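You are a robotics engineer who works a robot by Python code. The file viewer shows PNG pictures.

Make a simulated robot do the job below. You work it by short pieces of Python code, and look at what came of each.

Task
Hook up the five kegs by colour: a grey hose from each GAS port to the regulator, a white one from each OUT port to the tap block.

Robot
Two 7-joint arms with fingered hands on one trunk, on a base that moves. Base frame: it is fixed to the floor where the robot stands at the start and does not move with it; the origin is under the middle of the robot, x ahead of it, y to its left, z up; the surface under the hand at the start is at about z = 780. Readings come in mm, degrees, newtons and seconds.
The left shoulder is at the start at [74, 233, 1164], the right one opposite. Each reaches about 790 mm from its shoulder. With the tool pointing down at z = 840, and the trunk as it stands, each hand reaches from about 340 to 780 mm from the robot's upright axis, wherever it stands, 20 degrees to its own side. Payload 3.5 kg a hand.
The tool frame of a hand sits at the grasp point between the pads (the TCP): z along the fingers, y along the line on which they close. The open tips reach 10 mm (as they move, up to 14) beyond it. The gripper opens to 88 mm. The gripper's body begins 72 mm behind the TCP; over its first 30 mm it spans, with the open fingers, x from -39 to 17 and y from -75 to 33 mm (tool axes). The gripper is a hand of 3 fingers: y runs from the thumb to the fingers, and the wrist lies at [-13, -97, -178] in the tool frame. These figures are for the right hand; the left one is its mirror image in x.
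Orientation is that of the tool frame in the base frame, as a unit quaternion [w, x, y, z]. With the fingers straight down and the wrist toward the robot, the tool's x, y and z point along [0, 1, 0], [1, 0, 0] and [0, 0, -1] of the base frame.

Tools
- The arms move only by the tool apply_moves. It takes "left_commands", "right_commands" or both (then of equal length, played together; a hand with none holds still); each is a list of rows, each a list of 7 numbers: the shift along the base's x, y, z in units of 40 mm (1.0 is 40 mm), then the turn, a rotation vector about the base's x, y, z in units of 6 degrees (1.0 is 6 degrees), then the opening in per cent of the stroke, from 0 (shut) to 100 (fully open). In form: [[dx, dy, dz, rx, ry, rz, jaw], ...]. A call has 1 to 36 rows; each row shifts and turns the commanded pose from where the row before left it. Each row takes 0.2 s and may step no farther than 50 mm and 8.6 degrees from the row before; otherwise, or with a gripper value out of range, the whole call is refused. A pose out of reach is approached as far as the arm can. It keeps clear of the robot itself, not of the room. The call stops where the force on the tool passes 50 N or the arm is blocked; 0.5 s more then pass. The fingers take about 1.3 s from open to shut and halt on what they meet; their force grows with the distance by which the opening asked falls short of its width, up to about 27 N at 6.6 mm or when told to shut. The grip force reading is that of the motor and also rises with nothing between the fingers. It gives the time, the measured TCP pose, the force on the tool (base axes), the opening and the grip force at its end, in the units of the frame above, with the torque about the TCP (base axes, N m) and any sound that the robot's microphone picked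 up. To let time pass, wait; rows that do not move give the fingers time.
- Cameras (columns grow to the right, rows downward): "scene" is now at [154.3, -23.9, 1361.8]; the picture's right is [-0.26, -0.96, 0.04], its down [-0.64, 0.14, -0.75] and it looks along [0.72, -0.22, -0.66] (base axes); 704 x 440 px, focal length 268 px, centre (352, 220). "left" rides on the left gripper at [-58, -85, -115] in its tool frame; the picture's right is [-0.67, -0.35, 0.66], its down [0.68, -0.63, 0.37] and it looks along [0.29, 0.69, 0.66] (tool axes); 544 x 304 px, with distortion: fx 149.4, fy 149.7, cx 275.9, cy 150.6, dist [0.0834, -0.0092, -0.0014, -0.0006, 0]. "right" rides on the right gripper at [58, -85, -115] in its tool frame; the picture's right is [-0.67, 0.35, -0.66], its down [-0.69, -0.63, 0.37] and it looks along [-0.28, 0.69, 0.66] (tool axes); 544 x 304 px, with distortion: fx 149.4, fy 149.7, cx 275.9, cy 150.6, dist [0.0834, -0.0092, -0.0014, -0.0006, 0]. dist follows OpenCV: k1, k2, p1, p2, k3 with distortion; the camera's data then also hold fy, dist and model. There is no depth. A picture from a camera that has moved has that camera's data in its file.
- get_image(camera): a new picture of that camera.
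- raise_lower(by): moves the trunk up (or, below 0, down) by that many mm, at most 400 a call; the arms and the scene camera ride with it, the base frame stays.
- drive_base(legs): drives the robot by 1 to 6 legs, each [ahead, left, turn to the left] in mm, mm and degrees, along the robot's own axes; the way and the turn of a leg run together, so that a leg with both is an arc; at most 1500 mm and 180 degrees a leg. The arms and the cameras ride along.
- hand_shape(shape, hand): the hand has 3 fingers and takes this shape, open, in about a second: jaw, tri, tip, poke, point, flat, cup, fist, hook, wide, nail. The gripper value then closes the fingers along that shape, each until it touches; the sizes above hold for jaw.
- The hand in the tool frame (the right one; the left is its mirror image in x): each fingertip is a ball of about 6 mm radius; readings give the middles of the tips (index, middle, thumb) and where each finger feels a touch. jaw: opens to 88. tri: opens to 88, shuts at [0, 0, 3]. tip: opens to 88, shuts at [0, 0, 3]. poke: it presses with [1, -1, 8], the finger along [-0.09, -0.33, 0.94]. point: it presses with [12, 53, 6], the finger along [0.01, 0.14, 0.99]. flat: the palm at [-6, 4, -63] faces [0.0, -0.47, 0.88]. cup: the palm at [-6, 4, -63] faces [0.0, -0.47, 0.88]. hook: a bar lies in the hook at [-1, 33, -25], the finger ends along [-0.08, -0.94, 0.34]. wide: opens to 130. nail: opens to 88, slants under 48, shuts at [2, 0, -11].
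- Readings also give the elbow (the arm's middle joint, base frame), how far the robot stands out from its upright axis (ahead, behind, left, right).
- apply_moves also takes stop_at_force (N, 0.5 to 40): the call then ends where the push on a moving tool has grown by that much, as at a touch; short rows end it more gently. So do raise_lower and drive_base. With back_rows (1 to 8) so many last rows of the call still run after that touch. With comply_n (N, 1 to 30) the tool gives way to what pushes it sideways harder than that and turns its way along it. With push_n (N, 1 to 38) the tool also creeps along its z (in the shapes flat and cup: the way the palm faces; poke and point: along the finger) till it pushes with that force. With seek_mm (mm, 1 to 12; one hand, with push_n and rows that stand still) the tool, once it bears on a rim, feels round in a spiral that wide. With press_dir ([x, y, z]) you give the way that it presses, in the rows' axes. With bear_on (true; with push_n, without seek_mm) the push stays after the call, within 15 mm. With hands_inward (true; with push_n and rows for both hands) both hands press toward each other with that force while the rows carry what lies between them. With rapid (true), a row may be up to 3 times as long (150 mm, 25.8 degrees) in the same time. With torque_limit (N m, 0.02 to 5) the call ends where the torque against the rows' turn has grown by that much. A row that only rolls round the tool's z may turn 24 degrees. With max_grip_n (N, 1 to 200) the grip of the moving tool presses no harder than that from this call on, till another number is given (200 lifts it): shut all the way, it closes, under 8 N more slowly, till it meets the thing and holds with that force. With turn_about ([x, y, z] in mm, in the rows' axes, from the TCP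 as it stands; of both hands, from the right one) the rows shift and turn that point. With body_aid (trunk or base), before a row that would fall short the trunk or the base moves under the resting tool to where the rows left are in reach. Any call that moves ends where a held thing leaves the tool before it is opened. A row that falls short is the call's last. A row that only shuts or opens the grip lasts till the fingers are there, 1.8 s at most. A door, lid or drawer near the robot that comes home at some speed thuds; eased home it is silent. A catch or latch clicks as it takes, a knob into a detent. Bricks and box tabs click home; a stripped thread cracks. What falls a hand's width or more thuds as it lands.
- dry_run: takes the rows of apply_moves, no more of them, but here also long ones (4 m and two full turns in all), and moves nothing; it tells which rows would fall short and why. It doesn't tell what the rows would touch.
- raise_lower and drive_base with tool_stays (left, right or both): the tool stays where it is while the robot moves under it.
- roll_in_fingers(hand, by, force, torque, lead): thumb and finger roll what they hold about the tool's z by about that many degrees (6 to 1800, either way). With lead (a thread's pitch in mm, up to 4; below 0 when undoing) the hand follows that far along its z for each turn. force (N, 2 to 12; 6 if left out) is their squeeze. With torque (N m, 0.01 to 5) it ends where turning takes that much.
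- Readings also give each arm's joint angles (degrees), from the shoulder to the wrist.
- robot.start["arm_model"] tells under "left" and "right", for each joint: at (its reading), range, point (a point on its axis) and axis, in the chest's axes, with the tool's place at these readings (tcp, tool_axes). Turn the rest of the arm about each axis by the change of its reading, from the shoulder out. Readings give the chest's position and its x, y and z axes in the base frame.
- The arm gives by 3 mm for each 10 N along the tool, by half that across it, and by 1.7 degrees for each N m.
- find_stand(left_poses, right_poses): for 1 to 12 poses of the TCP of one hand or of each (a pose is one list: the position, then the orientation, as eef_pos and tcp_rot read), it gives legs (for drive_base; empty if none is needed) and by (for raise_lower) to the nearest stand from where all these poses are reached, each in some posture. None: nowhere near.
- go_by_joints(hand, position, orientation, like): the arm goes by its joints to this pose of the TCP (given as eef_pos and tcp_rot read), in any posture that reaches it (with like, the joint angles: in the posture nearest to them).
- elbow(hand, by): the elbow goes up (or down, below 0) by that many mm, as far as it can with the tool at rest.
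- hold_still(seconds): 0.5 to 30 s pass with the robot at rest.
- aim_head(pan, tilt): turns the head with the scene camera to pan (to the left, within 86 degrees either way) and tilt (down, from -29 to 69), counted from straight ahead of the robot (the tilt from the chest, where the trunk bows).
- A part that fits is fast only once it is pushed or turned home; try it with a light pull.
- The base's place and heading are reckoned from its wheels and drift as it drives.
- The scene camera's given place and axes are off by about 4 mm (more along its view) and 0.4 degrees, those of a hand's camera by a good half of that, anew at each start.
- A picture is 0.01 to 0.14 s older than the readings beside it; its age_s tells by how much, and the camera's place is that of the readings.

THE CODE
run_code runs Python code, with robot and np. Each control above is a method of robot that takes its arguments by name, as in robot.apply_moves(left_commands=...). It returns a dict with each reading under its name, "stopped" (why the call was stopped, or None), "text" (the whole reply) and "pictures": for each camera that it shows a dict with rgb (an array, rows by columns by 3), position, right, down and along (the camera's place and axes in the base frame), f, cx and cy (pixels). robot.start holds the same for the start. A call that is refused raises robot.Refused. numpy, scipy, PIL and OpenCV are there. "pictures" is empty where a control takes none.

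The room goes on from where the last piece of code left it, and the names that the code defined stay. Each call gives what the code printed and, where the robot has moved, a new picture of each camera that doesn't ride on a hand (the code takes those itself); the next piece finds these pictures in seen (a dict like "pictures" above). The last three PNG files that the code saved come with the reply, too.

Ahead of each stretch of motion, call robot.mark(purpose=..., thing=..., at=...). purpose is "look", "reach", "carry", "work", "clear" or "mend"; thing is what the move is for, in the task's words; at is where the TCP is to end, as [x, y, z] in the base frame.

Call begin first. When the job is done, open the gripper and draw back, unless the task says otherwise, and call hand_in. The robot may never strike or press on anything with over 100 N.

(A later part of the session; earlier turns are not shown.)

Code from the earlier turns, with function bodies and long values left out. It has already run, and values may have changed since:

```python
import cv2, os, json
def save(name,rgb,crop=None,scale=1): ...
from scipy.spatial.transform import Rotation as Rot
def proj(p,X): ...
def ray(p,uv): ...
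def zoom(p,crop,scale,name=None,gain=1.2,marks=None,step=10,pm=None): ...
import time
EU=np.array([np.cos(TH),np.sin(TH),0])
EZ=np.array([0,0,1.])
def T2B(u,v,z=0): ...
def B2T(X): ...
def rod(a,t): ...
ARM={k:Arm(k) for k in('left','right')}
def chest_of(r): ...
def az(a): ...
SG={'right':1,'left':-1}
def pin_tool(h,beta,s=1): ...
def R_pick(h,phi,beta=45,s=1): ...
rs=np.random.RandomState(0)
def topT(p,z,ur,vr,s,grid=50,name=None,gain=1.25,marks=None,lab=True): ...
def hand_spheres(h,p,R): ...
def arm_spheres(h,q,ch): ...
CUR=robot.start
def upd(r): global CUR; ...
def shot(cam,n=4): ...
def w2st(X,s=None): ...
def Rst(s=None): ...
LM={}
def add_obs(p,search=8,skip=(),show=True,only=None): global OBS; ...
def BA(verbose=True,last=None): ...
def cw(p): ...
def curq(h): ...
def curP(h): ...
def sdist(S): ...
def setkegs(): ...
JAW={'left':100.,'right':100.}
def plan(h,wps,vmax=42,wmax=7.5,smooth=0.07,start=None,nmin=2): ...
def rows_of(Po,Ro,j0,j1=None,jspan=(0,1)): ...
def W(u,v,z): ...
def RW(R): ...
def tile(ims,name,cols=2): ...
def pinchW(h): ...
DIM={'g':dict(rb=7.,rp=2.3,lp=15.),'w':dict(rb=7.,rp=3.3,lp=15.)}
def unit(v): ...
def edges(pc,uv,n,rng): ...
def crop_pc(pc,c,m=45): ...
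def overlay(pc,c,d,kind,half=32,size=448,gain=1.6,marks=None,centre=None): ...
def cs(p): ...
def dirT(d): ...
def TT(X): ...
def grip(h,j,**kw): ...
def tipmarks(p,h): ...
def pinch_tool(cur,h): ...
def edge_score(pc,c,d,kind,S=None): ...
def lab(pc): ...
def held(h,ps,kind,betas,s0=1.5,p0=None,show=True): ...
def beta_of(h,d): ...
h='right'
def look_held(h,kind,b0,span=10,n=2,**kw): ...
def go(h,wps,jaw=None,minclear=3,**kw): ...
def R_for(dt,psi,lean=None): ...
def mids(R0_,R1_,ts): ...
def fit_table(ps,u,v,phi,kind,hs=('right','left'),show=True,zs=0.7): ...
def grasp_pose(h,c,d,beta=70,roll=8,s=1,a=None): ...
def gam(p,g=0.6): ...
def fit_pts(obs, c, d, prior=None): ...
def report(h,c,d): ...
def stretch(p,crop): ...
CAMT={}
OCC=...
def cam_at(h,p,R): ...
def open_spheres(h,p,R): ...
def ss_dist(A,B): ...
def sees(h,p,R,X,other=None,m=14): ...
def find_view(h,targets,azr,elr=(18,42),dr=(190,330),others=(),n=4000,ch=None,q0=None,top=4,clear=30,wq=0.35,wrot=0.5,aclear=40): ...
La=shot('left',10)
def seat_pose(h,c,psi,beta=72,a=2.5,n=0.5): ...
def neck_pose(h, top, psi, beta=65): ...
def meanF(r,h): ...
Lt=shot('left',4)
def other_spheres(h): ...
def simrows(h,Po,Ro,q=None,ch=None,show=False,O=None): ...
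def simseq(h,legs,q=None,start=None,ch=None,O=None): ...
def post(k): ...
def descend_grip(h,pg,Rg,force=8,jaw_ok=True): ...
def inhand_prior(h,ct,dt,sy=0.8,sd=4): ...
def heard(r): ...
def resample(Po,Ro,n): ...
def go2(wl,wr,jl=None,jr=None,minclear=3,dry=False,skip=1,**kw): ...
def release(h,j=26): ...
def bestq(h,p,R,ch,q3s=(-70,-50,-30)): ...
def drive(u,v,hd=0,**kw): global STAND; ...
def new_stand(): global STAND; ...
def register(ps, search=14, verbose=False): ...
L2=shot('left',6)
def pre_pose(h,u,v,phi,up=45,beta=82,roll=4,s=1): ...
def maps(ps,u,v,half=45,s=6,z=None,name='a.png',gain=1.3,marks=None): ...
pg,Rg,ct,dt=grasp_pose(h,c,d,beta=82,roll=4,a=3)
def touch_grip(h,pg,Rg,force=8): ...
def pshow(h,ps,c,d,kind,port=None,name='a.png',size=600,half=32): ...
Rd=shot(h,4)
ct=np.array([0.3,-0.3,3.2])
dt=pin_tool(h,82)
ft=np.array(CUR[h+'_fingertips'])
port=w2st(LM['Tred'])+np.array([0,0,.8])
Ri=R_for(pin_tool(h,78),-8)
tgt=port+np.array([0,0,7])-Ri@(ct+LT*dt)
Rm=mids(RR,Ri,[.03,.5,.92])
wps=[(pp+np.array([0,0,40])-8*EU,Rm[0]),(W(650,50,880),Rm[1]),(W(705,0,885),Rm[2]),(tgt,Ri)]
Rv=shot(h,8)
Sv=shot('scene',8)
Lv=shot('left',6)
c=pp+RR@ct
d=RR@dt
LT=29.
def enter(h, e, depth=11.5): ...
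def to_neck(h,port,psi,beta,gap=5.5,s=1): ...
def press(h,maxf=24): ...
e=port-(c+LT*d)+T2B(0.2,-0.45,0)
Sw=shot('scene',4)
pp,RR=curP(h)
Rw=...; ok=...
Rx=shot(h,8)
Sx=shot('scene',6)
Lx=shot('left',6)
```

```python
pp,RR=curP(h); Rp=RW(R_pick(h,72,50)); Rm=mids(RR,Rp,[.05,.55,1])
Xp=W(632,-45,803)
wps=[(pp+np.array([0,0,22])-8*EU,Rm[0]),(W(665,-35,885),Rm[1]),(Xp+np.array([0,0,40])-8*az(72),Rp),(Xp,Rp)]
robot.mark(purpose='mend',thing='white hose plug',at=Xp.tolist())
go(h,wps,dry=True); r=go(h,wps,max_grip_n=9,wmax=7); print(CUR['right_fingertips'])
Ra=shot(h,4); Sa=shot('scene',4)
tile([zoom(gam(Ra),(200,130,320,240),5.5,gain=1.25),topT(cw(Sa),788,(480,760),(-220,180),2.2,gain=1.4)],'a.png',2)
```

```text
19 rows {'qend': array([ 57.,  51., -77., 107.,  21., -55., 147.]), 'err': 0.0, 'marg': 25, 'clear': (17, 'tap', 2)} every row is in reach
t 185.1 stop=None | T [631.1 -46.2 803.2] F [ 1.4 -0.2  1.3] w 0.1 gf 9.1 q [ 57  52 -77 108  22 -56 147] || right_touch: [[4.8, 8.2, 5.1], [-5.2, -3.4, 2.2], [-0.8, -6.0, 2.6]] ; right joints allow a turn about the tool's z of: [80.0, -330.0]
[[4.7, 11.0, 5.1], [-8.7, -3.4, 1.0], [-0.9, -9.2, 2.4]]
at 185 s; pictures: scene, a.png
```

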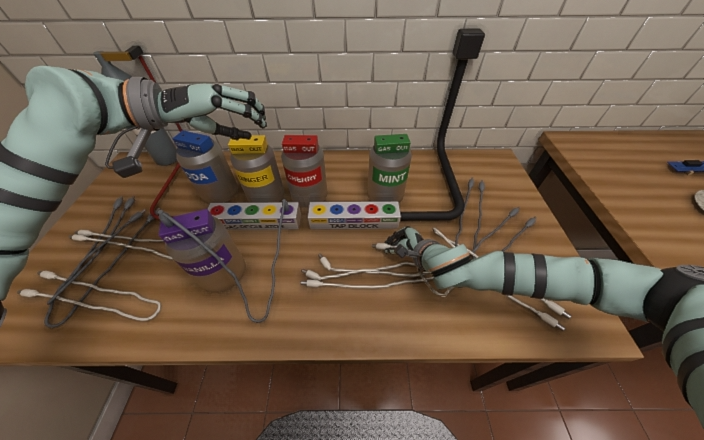

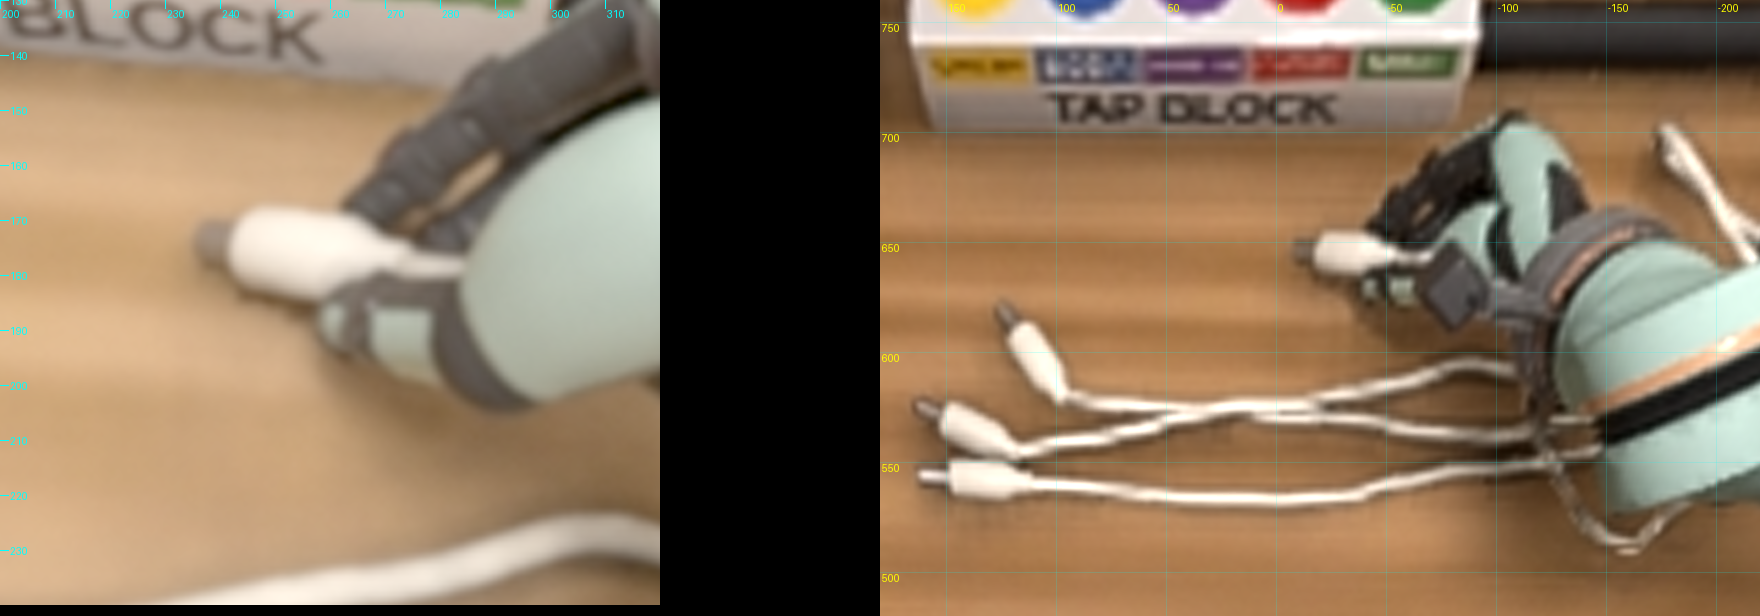

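```python
pp,RR=curP(h)
r=upd(robot.apply_moves(right_commands=[[0,0,-3/40,0,0,0,20],[0,0,-3/40,0,0,0,38],[0,0,0,0,0,0,38]])); JAW[h]=38
pre,Rg=pre_pose(h,636,-28,80,45); pp,RR=curP(h)
go(h,[(pp+np.array([0,0,18]),RR),(pre,Rg)],jaw=29,jspan=(.5,1),vmax=25)
Ra=shot(h,6); Sa=shot('scene',6); La_=shot('left',6)
for p in(Sa,La_,L2,Lv,Lt,La): add_obs(p,5,show=False)
BA(); setkegs()
for k in('Tred','Tyellow','Rpurple','Opurple'): print(k,B2T(LM[k]))
maps([Ra,Sa],636,-28,50,6)
```

```text
t 188.3 stop=None | T [635.5 -29.2 835.9] F [-0.4  0.4 -0.3] w 26.1 gf 0.1 q [ 78  42 -86 106  56 -87 133] || right joints allow a turn about the tool's z of: [40.0, -280.0]
rms [('r1', 5, 0.25), ('r1', 5, 0.24), ('s2', 13, 0.04), ('s2', 16, 0.05), ('s2', 17, 0.04), ('l2', 6, 0.06), ('l2', 6, 0.05), ('l2', 4, 0.31), ('l1', 5, 0.16), ('l1', 2, 0.1)]
scene [-0.05 -0.23  0.19 -2.88 -6.42 -6.87 -0.02]
left [ 0.19  0.2   0.17 -2.2   0.3   5.65  0.01]
right [-0.09  0.04 -0.3   0.87 -0.01 -0.23  0.16]
{1: array([5.85, 6.61, 0.2 ]), 2: array([4.65, 1.12, 0.14])}
ex [[ 0.01  0.01  0.05 -0.03  0.06  0.02]
 [-0.01 -0.02  0.04 -0.37 -0.07  0.46]
 [-0.03  0.09  0.01  0.44  0.26 -0.38]]
z keg/block/plug 973.1 828.5 None
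Tred [734.45  -8.34 828.51]
Tyellow [733.82 130.26 828.51]
Rpurple [733.45 216.53 828.52]
Opurple [583.79 334.54 973.11]
at 188 s; pictures: scene, a.png
```

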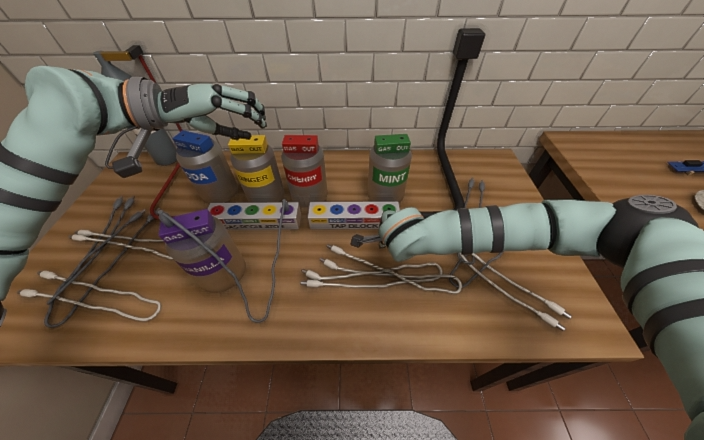

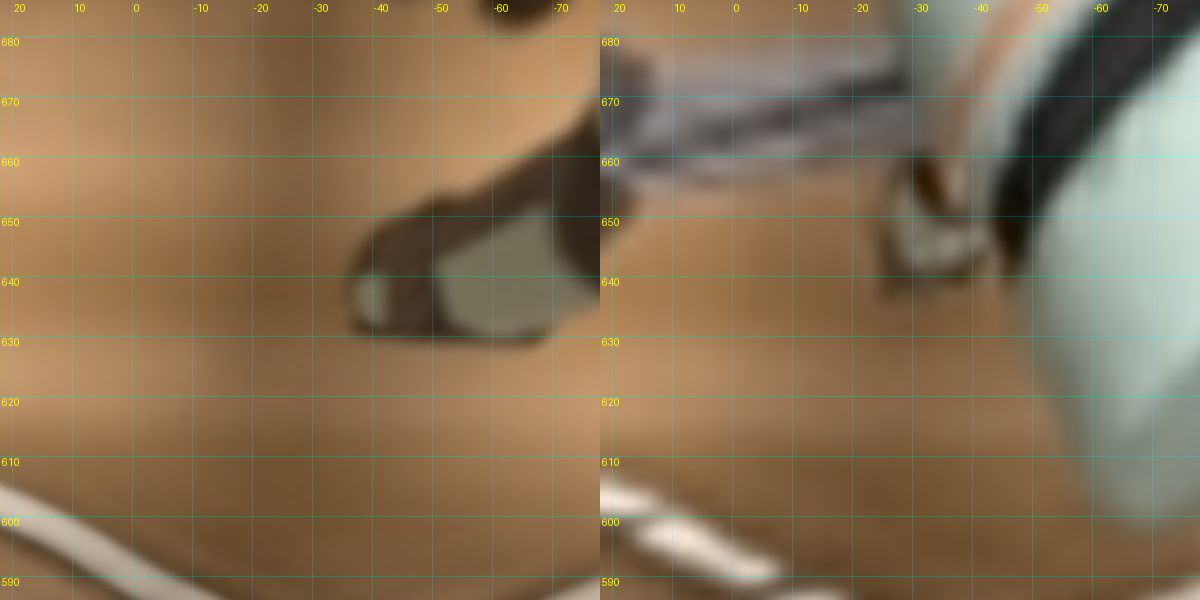

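```python
Sa=shot('scene',8); Ra=shot(h,6)
tile([topT(cw(Sa),788,(490,710),(-200,200),3.4,gain=1.4,grid=20),topT(cw(Ra),788,(490,710),(-200,200),3.4,gain=1.7,grid=20)],'a.png',1)
```

```text
at 188 s; pictures: a.png
```

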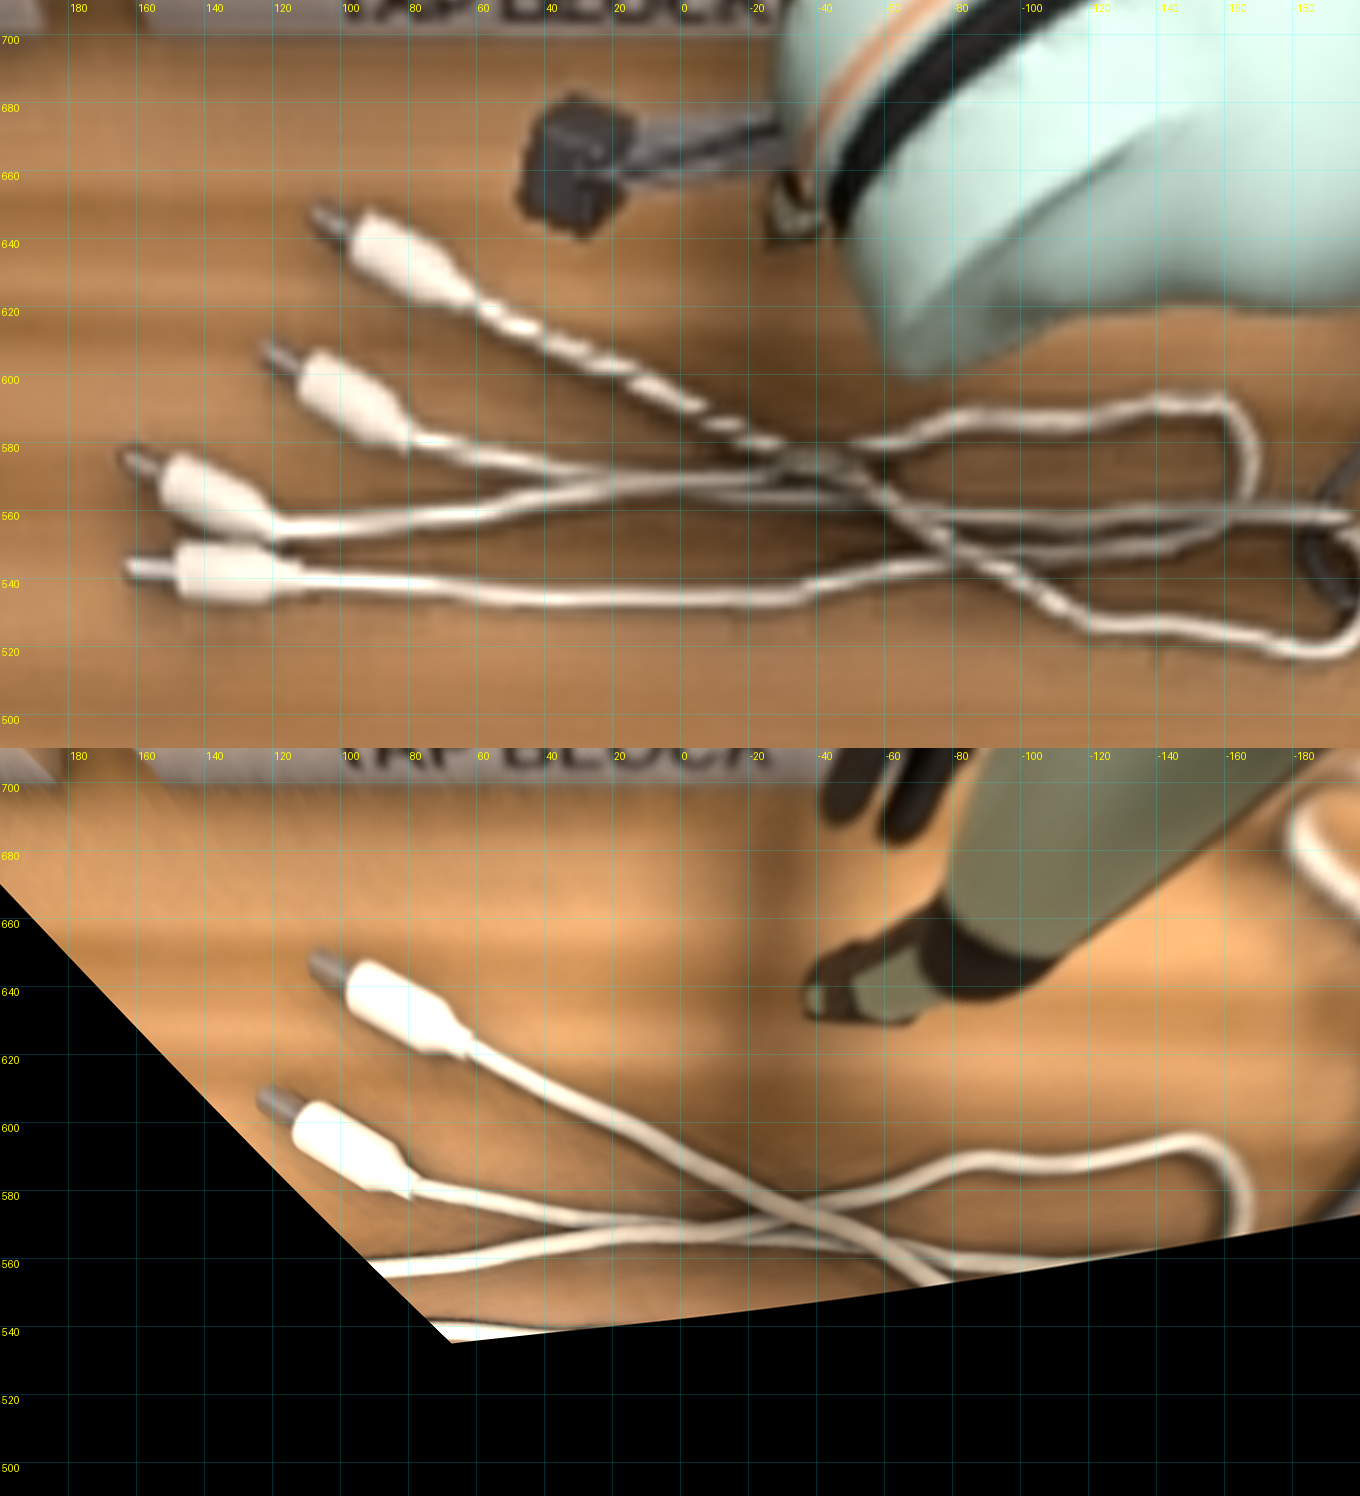

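```python
FS=np.array([[5,11,3,6],[-9,11,3,6],[5,22,-6,7],[-9,22,-6,7],[6,33,-16,7],[-9,33,-16,7],[8,40,-30,8],[-12,40,-30,8],[10,38,-50,10],[-14,38,-50,10],[0,-12,2,6.5],[0,-20,-8,7.5],[0,-28,-20,9],[3,-36,-36,12],[3,-42,-55,16],[-2,15,-68,20],[-2,-20,-75,22]],float)
def finger_spheres(h,p,R):
    S=FS.copy(); S[:,0]*=SG[h]; return np.c_[p+S[:,:3]@R.T,S[:,3]]
def sees(h,p,R,X,other=None,m=14):
    pc=cam_at(h,p,R); u,v=proj(pc,X)[0]
    if not(m<u<544-m and m<v<304-m): return False
    if cv2.pointPolygonTest(OCC,(float(u if h=='left' else 548-u),float(v)),True)>-m: return False
    o=pc['position']; L=np.linalg.norm(o-X); ts=np.arange(14,L,6.); P=X+np.outer(ts/L,o-X); S=np.c_[P,np.full(len(P),1.)]
    if sdist(S)[0]<0: return False
    if other is not None and ss_dist(S,other)<2.5: return False
    return True
def hover_pose(h,port,psi,gamma=78,up=7,beta=82):
    R=R_for(pin_tool(h,gamma),psi); return port+np.array([0,0,up])-R@(np.array([0.3*SG[h],-.3,3.2])+LT*pin_tool(h,beta)),R
def armS(h,p,R,q0=None,ch=None):
    ch=ch or chest_of(CUR); C,CR=ch; q,e=ARM[h].ik(CR.T@(p-C),CR.T@R,curq(h) if q0 is None else q0,80); return np.vstack([arm_spheres(h,q,ch)[0],finger_spheres(h,p,R)])
def find_view(h,targets,azr,elr=(14,40),dr=(170,330),others=(),occ=None,n=6000,ch=None,q0=None,top=4,clear=28,wq=0.3,wrot=0.3,aclear=40,wel=0.5):
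    ch=ch or chest_of(CUR); C,CR=ch; q0=curq(h) if q0 is None else q0; p0,R0_=ARM[h].fk(q0); p0=C+CR@p0; R0_=CR@R0_; X=np.mean(targets,0); out=[]; t,M,_=CAMT[h]; occ=occ or [None]*len(targets)
    for i in range(n):
        a=rs.uniform(*azr); e=np.radians(rs.uniform(*elr)); L=rs.uniform(*dr); w=Rst().T@az(a)*np.cos(e)+EZ*np.sin(e); o=X+L*w
        dirt=M.T@unit([rs.uniform(-1.5,1.5),rs.uniform(-.8,.8),1.]); v=R0_@dirt; ax=np.cross(v,-w)
        R=rod(-w,np.radians(rs.normal(0,45)))@rod(unit(ax),np.arccos(np.clip(-v@w,-1,1)))@R0_; p=o-R@t
        S=np.vstack([hand_spheres(h,p,R),finger_spheres(h,p,R)])
        if sdist(S)[0]<clear or any(ss_dist(S,O)<aclear for O in others): continue
        if not all(sees(h,p,R,T_,O) for T_,O in zip(targets,occ)): continue
        q,err=ARM[h].ik(CR.T@(p-C),CR.T@R,q0,30,margin=8)
        if err>0: continue
        S,_=arm_spheres(h,q,ch)
        if sdist(S)[0]<clear or any(ss_dist(S,O)<aclear for O in others): continue
        rot=np.degrees(Rot.from_matrix(R@R0_.T).magnitude()); pc=cam_at(h,p,R); e1=unit(np.cross(w,EZ)); sc=np.linalg.norm(proj(pc,X+e1)[0]-proj(pc,X)[0])
        out.append((150/sc+wrot*rot+wq*np.abs(q-q0).max()+wel*np.degrees(e),p,R,q,a,np.degrees(e),L,rot,sc))
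    out.sort(key=lambda x:x[0]); print(len(out),'found')
    for o in out[:top]: print('tcp',TT(o[1]).round(0),'cam',TT(cam_at(h,o[1],o[2])['position']).round(0),'az %.0f el %.0f L %.0f rot %.0f sc %.2f'%o[4:],o[3].round(0),proj(cam_at(h,o[1],o[2]),X)[0].round(0))
    return out[:top]
def portof(k): return w2st(LM[k])+np.array([0,0,1.0])
port=portof('Tred'); ph,Rh=hover_pose(h,port,10); pre,Rg=pre_pose(h,634,84,60,0)
Oh=armS(h,ph,Rh,q0=[60,35,-75,88,-20,-30,30]); Op=armS(h,pre,Rg)
t0=time.time()
vs=find_view('left',[port+np.array([0,0,3])],(88,125),others=[Oh],occ=[finger_spheres(h,ph-np.array([0,0,4]),Rh)],n=12000); print(time.time()-t0)
for v in vs: print(ss_dist(armS('left',v[1],v[2]),Op)); go('left',[(v[1],v[2])],dry=True)
```

```text
59 found
tcp [ 850.  122. 1026.] cam [ 737.  225. 1021.] az 89 el 39 L 300 rot 24 sc 1.77 [ 72.  26. -21.  44. 120. -59. -88.] [501.  19.]
tcp [680.  36. 978.] cam [636. 144. 880.] az 123 el 15 L 188 rot 71 sc 1.88 [  32.    5.   -6.   84.  126.  -62. -152.] [504.  89.]
tcp [ 681.   64. 1003.] cam [710. 209. 964.] az 96 el 31 L 255 rot 54 sc 1.66 [  75.   12.    7.   26.  155. -145.  -82.] [498. 257.]
tcp [760. -20. 973.] cam [715. 122. 942.] az 99 el 40 L 172 rot 46 sc 1.54 [  65.   12.  -18.   48.  126.  -72. -119.] [473.  96.]
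11.353958129882812
140.93542472514793
8 rows {'qend': array([ 72.,  26., -21.,  44., 120., -59., -88.]), 'err': 0.0, 'marg': 22, 'clear': (18, 'post1', 13)} every row is in reach
-20.349276679702612
12 rows {'qend': array([  32.,    4.,   -5.,   84.,  125.,  -63., -151.]), 'err': 0.0, 'marg': 21, 'clear': (-4, 'purple', 11)} every row is in reach
82.3369495397121
9 rows {'qend': array([  75.,   15.,   -4.,   26.,  162., -140.,  -86.]), 'err': 0.0, 'marg': 2, 'clear': (-6, 'post1', 13)} every row is in reach
40.63191520930661
9 rows {'qend': array([  65.,   12.,  -18.,   48.,  126.,  -72., -119.]), 'err': 0.0, 'marg': 22, 'clear': (5, 'purple', 13)} every row is in reach
at 188 s; pictures: scene
```

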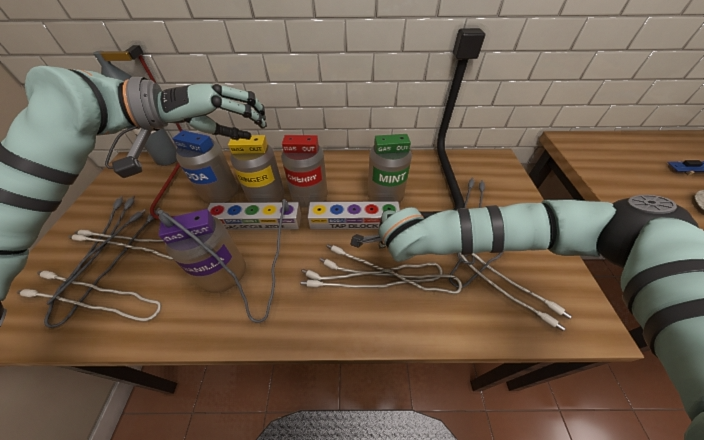

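```python
def aim_view(h,camT,X,pix,R0_=None,roll=0):
    # tool pose with the camera at camT (table axes) and X at the pixel pix, turned as little as may be from R0_
    R0_=curP(h)[1] if R0_ is None else R0_; t,M,k=CAMT[h]; o=W(*camT); w=unit(X-o)
    v=R0_@M.T@ray(dict(right=[1,0,0],down=[0,1,0],along=[0,0,1],**k),pix); R=rod(w,np.radians(roll))@rod(unit(np.cross(v,w)),np.arccos(np.clip(v@w,-1,1)))@R0_
    return o-R@t,R
for camT,pix in(((735,215,1010),(470,50)),((730,200,1000),(480,60)),((735,215,1000),(490,50))):
    pv,Rv_=aim_view('left',camT,port,pix); print(TT(pv),sees('left',pv,Rv_,port+np.array([0,0,3]),finger_spheres(h,ph-np.array([0,0,4]),Rh)))
    pl_,Rl_=curP('left'); go('left',[((pl_+pv)/2+np.array([0,0,35]),mids(Rl_,Rv_,[.5])[0]),(pv,Rv_)],dry=True)
c,d=fit_table([Ra,Sa],634,84,60,'w')
```

```text
[850.3 115.3 995.7] True
9 rows {'qend': array([ 75.,  25., -25.,  37., 120., -60., -83.]), 'err': 0.0, 'marg': 22, 'clear': (15, 'red', 2)} every row is in reach
[844.8  99.3 989.3] True
9 rows {'qend': array([ 73.,  24., -25.,  39., 120., -58., -83.]), 'err': 0.0, 'marg': 22, 'clear': (7, 'red', 2)} every row is in reach
[850.7 115.  993.6] True
9 rows {'qend': array([ 74.,  24., -22.,  36., 123., -60., -86.]), 'err': 0.0, 'marg': 22, 'clear': (10, 'red', 2)} every row is in reach
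fit [(41, 0.66), (46, 0.31)] sd [0.5 0.3 0.6 0.6 1.6]
plug [633.3  82.6 788.4] (59.6, -1.1)
at 188 s; pictures: scene
```

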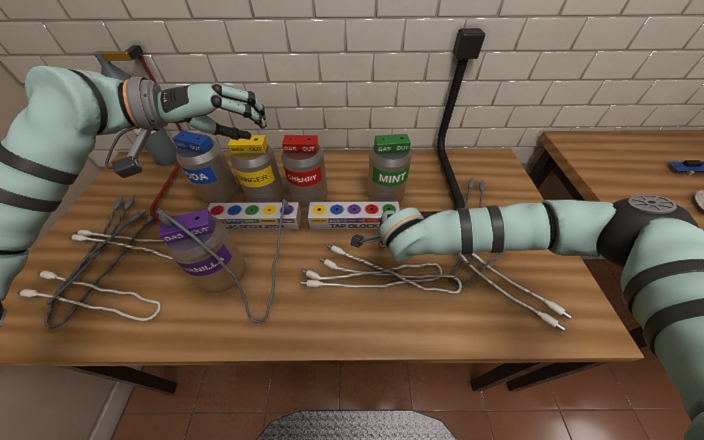

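```python
pv,Rv_=aim_view('left',(733,215,1017),port,(487,45)); print(TT(pv))
pg,Rg,ct,dt=grasp_pose(h,c,d,beta=82,roll=4,a=3); pl_,Rl_=curP('left')
robot.mark(purpose='reach',thing='white hose plug',at=pg.tolist())
go2([((pl_+pv)/2+np.array([0,0,35]),mids(Rl_,Rv_,[.5])[0]),(pv,Rv_)],[(pg+np.array([0,0,42])-15*d,Rg),(pg+np.array([0,0,12]),Rg)],minclear=12)
descend_grip(h,pg,Rg)
def check_grip(h):
    ft=np.array(CUR[h+'_fingertips']); assert 20<ft[0,1]-ft[2,1]<28 and 20<ft[1,1]-ft[2,1]<28, ft
check_grip(h)
L_bg=shot('left',6)
pp,RR=curP(h); ct=np.array([0.3,-0.3,3.2]); dt=pin_tool(h,82)
tgt,Ri=hover_pose(h,port,10,gamma=79,up=16); Rm=mids(RR,Ri,[.03,.5,.95])
robot.mark(purpose='carry',thing='white hose plug to the tap block red port',at=(tgt-np.array([0,0,32])).tolist())
go(h,[(pp+np.array([0,0,40])-8*EU,Rm[0]),(W(650,40,880),Rm[1]),(W(712,-5,892),Rm[2]),(tgt,Ri)])
go(h,[(tgt-np.array([0,0,9]),Ri)],vmax=4,check=False,max_grip_n=12); print(CUR['right_fingertips'])
Rv=shot(h,8); Sv=shot('scene',8); Lv=shot('left',8); pp,RR=curP(h); c=pp+RR@ct; d=RR@dt; print(TT(c+LT*d),TT(port))
def pshow(h,ps,c,d,kind,port=None,name='a.png',size=600,half=32):
    tile([overlay(cs(gam(p)),c,d,kind,size=size,marks=[port] if port is not None else None,centre=c+(24 if port is not None else 8)*d,gain=1.25,half=half) for p in ps],name,len(ps))
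pshow(h,[Rv,Sv,Lv],c,d,'w',port,size=520,half=26)
```

```text
[ 850.   116.8 1006.2]
9 rows (25, 'red', 2, 'left', 9) 0 [ 74.  26. -25.  41. 119. -58. -81.] [  79.   13.  -85.   79.   67. -107.  157.] 
t 190.5 stop=None | T [ 851.9  115.  1006.9] F [-0.5  0.6  1.8] w 24.9 gf 0.0 q [ 73  26 -24  42 117 -59 -80] || left joints allow a turn about the tool's z of: [10.0, -30.0] ; right joints allow a turn about the tool's z of: [20.0, -180.0]
t 190.5 stop=None | T [631.2  81.5 801.6] F [ 0.5  0.2 -0.5] w 26.4 gf 0.0 q [  79   14  -85   80   67 -109  157] || left joints allow a turn about the tool's z of: [10.0, -30.0] ; right joints allow a turn about the tool's z of: [20.0, -180.0]
t 192.4 stop=stopped in row 7 (right hand): the force on the tool changed by as much as was asked; the commanded pose now lies on the row's line, as far along as the tool got | T [635.2  81.7 790.8] F [ 0.2 -0.5  0.8] w 24.1 gf 0.1 q [  78   13  -85   78   65 -107  157] || right_touch: [-, -, [-4.5, -20.9, 9.9]] ; right joints allow a turn about the tool's z of: [20.0, -170.0] ; stopped in row 7 (right hand): the force on the tool changed by as much as was asked; the commanded pose now lies on the row's line, as far along as the tool got
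off [ 2.29  0.5  -0.13]
t 194.1 stop=None | T [635.4  80.8 790.8] F [-0.1  0.9  4.4] w 11.2 gf 8.3 q [  78   13  -85   78   65 -106  156] || right_touch: [[4.7, 7.8, 3.8], [-9.0, 7.7, 1.3], [-0.6, -9.5, 5.1]] ; right joints allow a turn about the tool's z of: [20.0, -170.0]
off [ 2.51 -0.38 -0.13] [[4.7, 11.2, 3.2], [-9.1, 12.1, 2.9], [0.4, -12.1, 3.1]]
t 199.3 stop=None | T [732.4  -8.1 875.2] F [-0.2  0.2  0.3] w 8.1 gf 5.3 q [  99   35 -133   88  -41  -60  104] || right_touch: [[1.0, 5.5, 5.1], [-8.7, 8.1, 3.7], [-0.7, -4.6, 1.9]] ; right joints allow a turn about the tool's z of: [140.0, -290.0]
t 200.4 stop=None | T [732.8  -8.6 865.9] F [ 1.1 -0.  -0.9] w 8.2 gf 8.3 q [  94   37 -127   86  -46  -55   98] || right_touch: [[2.4, 5.1, 5.0], [-8.1, 8.9, 3.5], [-1.4, -4.0, 1.8]] ; right joints allow a turn about the tool's z of: [130.0, -290.0]
[[4.6, 7.5, 2.1], [-9.5, 10.7, 3.5], [2.1, -8.6, 2.3]]
[734.4  -8.8 836. ] [734.5  -8.3 829.5]
at 200 s; pictures: scene, a.png
```

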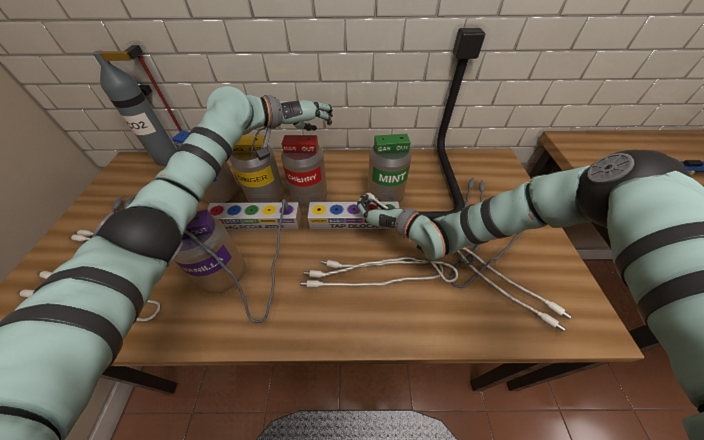

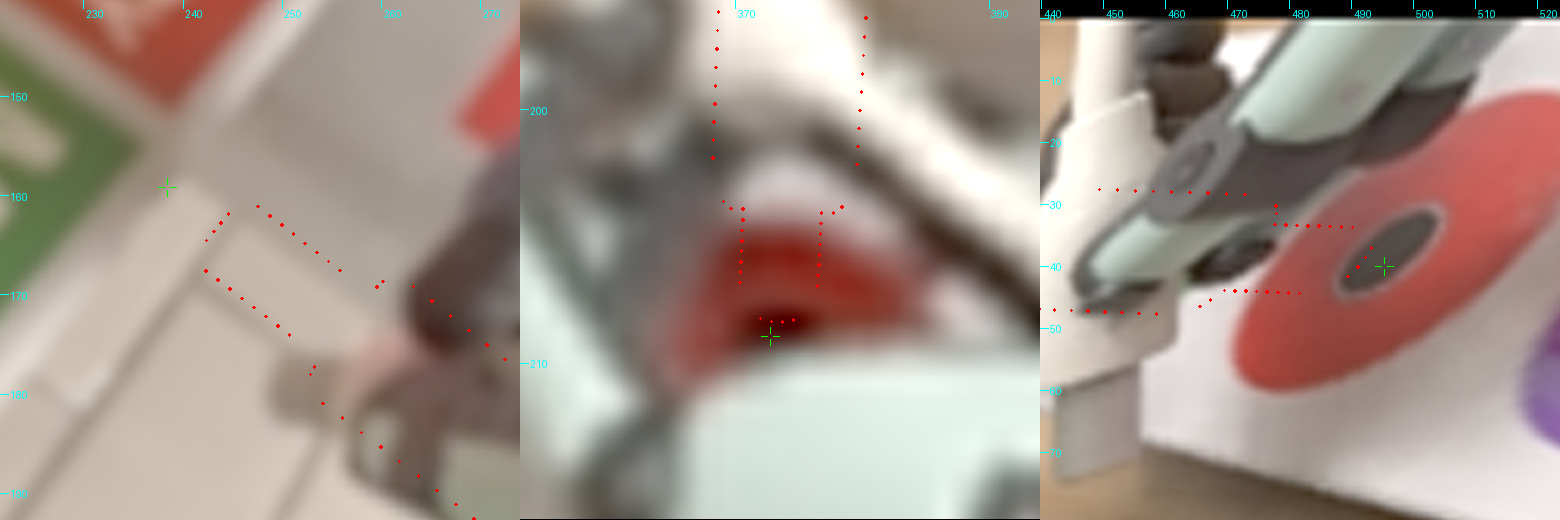

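```python
pp,RR=curP(h); Rp=RW(R_pick(h,62,50)); Rm=mids(RR,Rp,[.05,.55,1])
Xp=W(632,78,803)
wps=[(pp+np.array([0,0,14])-12*EU,Rm[0]),(W(655,30,880),Rm[1]),(Xp+np.array([0,0,35])-8*az(62),Rp),(Xp,Rp)]
robot.mark(purpose='mend',thing='white hose plug',at=Xp.tolist())
go(h,wps,dry=True); r=go(h,wps,max_grip_n=9,wmax=7); print(CUR['right_fingertips'])
r=upd(robot.apply_moves(right_commands=[[0,0,-2/40,0,0,0,20],[0,0,-2/40,0,0,0,36],[0,0,0,0,0,0,36]])); JAW[h]=36
pre,Rg=pre_pose(h,632,82,60,30,beta=88,roll=2); pp,RR=curP(h)
go(h,[(pp+np.array([0,0,14]),RR),(pre-12*az(60),Rg)],jaw=29,jspan=(.5,1),vmax=25)
Ra=shot(h,6); Sa=shot('scene',6)
maps([Ra,Sa],625,85,55,5.5)
```

```text
23 rows {'qend': array([ 53.,  24., -67.,  96.,  24., -82., 152.]), 'err': 0.0, 'marg': 20, 'clear': (28, 'tap', 0)} every row is in reach
t 205.9 stop=None | T [631.   79.4 802.3] F [ 0.4 -1.3  1.6] w 7.4 gf 4.9 q [ 52  23 -67  97  23 -83 152] || right_touch: [-, [-9.9, 5.1, 4.7], [-0.7, -4.5, 5.8]] ; right joints allow a turn about the tool's z of: [60.0, -80.0]
[[4.2, 4.9, 1.1], [-9.6, 8.9, 3.2], [2.4, -5.2, 1.2]]
t 209.8 stop=None | T [626.1  69.7 820.7] F [-0.  -0.9 -0.3] w 25.6 gf 0.0 q [  61    6  -57   80   55 -130  142] || right joints allow a turn about the tool's z of: [30.0, -170.0]
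at 210 s; pictures: scene, a.png
```

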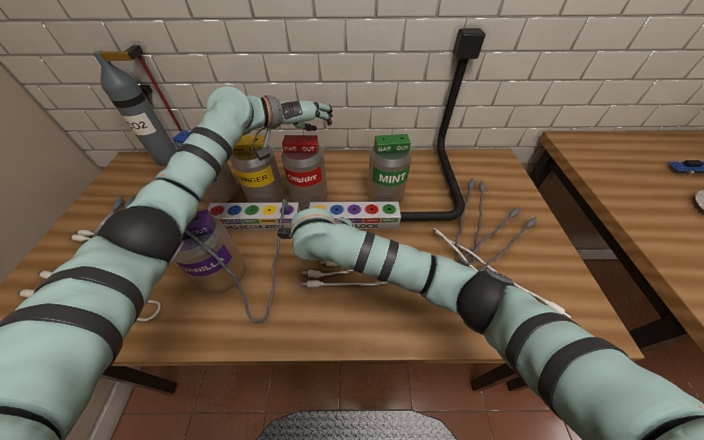

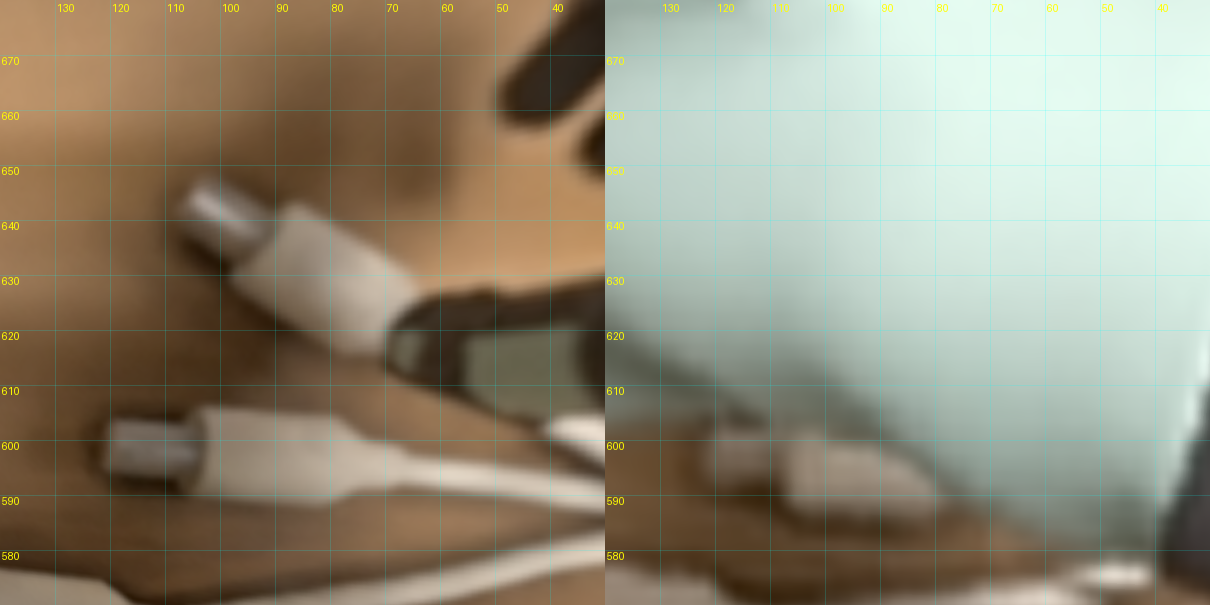

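```python
import inspect
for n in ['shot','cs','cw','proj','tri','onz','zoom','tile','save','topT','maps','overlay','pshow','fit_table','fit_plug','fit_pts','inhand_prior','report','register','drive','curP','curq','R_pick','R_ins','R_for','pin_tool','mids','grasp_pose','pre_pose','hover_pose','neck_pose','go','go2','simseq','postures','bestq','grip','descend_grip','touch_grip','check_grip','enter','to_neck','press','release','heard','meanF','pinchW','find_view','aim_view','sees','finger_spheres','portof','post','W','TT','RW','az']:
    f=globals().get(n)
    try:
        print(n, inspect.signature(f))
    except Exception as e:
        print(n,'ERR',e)
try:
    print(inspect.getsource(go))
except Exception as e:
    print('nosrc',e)
Ra=shot('right','Ra'); Sa=shot('scene','Sa'); La=shot('left','La')
```

```text
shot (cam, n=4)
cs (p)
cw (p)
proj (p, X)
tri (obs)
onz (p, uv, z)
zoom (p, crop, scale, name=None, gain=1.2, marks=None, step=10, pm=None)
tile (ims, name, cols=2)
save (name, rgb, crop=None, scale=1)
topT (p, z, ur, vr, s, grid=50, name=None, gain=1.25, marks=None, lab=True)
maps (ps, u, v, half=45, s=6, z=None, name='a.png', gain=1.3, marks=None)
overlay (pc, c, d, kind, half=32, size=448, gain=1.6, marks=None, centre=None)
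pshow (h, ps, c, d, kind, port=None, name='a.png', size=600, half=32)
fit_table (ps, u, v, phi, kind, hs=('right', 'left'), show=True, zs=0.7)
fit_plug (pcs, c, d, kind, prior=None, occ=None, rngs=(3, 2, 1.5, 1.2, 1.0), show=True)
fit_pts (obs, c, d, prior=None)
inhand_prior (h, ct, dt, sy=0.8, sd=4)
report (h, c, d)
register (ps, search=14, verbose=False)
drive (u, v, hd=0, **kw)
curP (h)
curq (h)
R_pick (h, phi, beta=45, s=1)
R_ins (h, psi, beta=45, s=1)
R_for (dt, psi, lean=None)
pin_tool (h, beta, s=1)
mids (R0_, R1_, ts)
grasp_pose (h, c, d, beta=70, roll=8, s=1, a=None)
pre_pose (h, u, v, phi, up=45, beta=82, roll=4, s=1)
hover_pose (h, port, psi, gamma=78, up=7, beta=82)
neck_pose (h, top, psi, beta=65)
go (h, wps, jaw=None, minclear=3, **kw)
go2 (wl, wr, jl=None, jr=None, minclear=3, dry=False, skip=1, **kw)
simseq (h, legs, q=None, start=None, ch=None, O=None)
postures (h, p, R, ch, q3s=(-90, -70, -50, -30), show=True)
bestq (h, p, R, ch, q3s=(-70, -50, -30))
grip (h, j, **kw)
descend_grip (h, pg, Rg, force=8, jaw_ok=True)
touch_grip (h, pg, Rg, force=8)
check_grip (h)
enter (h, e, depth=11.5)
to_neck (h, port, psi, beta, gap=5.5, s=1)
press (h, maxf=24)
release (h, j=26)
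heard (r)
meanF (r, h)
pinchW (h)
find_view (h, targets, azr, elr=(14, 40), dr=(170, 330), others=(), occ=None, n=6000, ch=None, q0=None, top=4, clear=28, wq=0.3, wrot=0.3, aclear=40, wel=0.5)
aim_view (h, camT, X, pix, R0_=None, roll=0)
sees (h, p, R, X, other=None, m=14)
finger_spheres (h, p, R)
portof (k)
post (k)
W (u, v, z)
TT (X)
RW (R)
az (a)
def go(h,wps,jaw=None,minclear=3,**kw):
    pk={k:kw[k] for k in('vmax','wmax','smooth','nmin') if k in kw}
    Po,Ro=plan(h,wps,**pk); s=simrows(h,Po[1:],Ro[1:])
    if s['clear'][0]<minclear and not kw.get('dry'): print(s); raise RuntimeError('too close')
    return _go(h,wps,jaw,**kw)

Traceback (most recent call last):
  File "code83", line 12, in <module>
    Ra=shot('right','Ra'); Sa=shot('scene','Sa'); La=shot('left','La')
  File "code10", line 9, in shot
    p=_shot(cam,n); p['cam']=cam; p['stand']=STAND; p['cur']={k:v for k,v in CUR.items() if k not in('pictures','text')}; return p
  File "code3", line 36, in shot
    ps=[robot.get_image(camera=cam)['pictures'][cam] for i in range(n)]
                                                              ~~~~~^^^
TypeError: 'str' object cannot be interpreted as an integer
at 210 s; pictures: none, as the robot has not moved
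```

```python
Ra=shot('right'); Sa=shot('scene'); La=shot('left')
c,d=fit_table([Ra],629,82,57,'w')
```

```text
fit [(31, 0.48)] sd [0.6 0.7 0.7 1.5 1.9]
plug [629.9  81.1 787.8] (59.6, 0.1)
at 210 s; pictures: none, as the robot has not moved
```

```python
pshow(h,[Ra,Sa],c,d,'w',name='a.png',size=520,half=45)
save('b.png',Sa['rgb'],scale=2)
topT(cw(gam(Sa,.8)),785,(380,900),(-250,330),1.9,name='c.png')
```

```text
at 210 s; pictures: a.png, b.png, c.png
```

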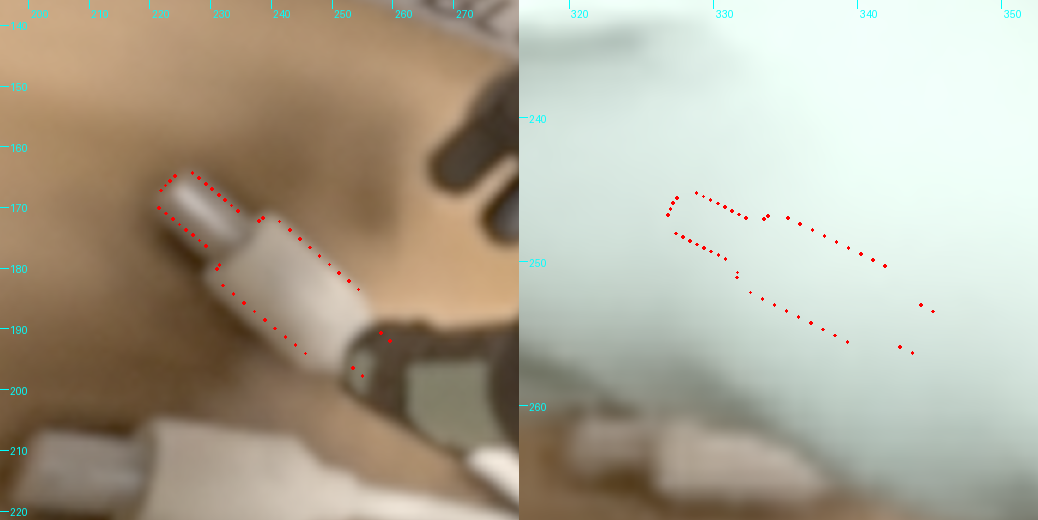

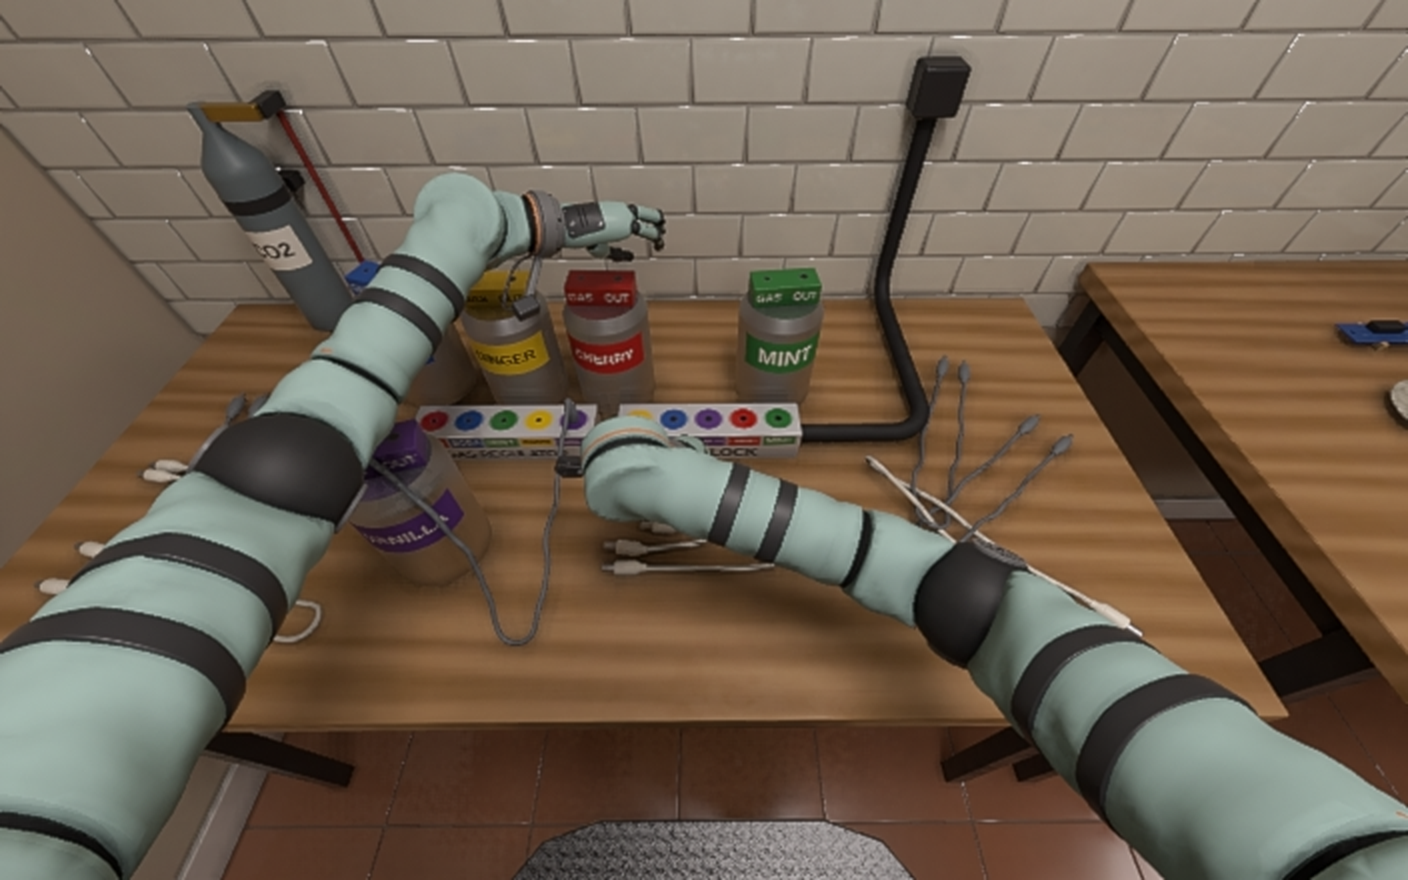

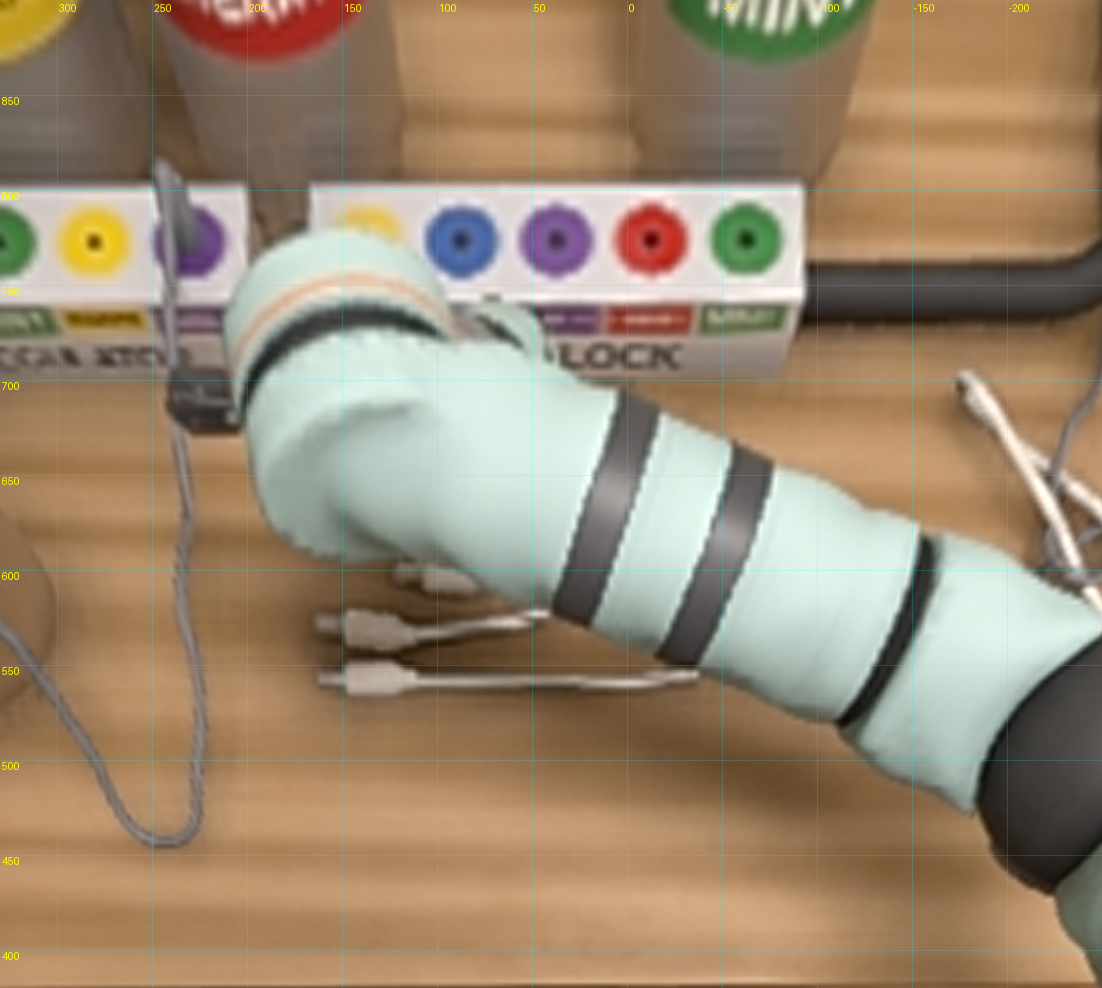

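```python
pg,Rg,ct,dt=grasp_pose(h,c,d,beta=88,roll=2,a=3)
print(TT(pg),ct,dt)
robot.mark(purpose='reach',thing='white hose plug for the cherry (red) tap port',at=[float(x) for x in pg])
r=go(h,[(pg+np.array([0,0,22]),Rg),(pg+np.array([0,0,12]),Rg)],jaw=25,vmax=12,minclear=-99)
print(B2T(curP(h)[0]-pg))
descend_grip(h,pg,Rg,force=20)
Rb=shot('right'); pshow(h,[Rb],c,d,'w',name='a.png',size=600,half=40)
```

```text
[629.7  79.9 790.5] [ 1.01 -0.5   2.69] [1.   0.   0.03]
t 210.9 stop=None | T [629.5  81.4 802. ] F [ 1.4 -0.4 -0.6] w 22.5 gf 0.1 q [  62    5  -59   75   52 -124  141] || right joints allow a turn about the tool's z of: [40.0, -160.0]
[-0.18  1.45 11.53]
t 213.0 stop=stopped in row 8 (right hand): the force on the tool changed by as much as was asked; the commanded pose now lies on the row's line, as far along as the tool got | T [630.2  79.  790.7] F [ 0.5  0.3 -0.4] w 22.7 gf 0.0 q [  61    4  -60   74   50 -122  140] || right joints allow a turn about the tool's z of: [40.0, -90.0] ; stopped in row 8 (right hand): the force on the tool changed by as much as was asked; the commanded pose now lies on the row's line, as far along as the tool got
off [ 0.5  -0.97  0.23]
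t 214.9 stop=None | T [630.5  79.3 790.2] F [-1.2 -0.5  2.6] w 9.9 gf 20.1 q [  61    4  -60   73   50 -121  140] || right_touch: [[2.8, 6.7, 3.1], [-8.6, 6.1, 1.6], [0.1, -8.6, 3.2]] ; right joints allow a turn about the tool's z of: [40.0, -90.0]
off [ 0.8  -0.64 -0.27] [[2.6, 9.6, 2.8], [-8.4, 9.7, 2.3], [0.4, -12.4, 1.4]]
at 215 s; pictures: scene, a.png
```

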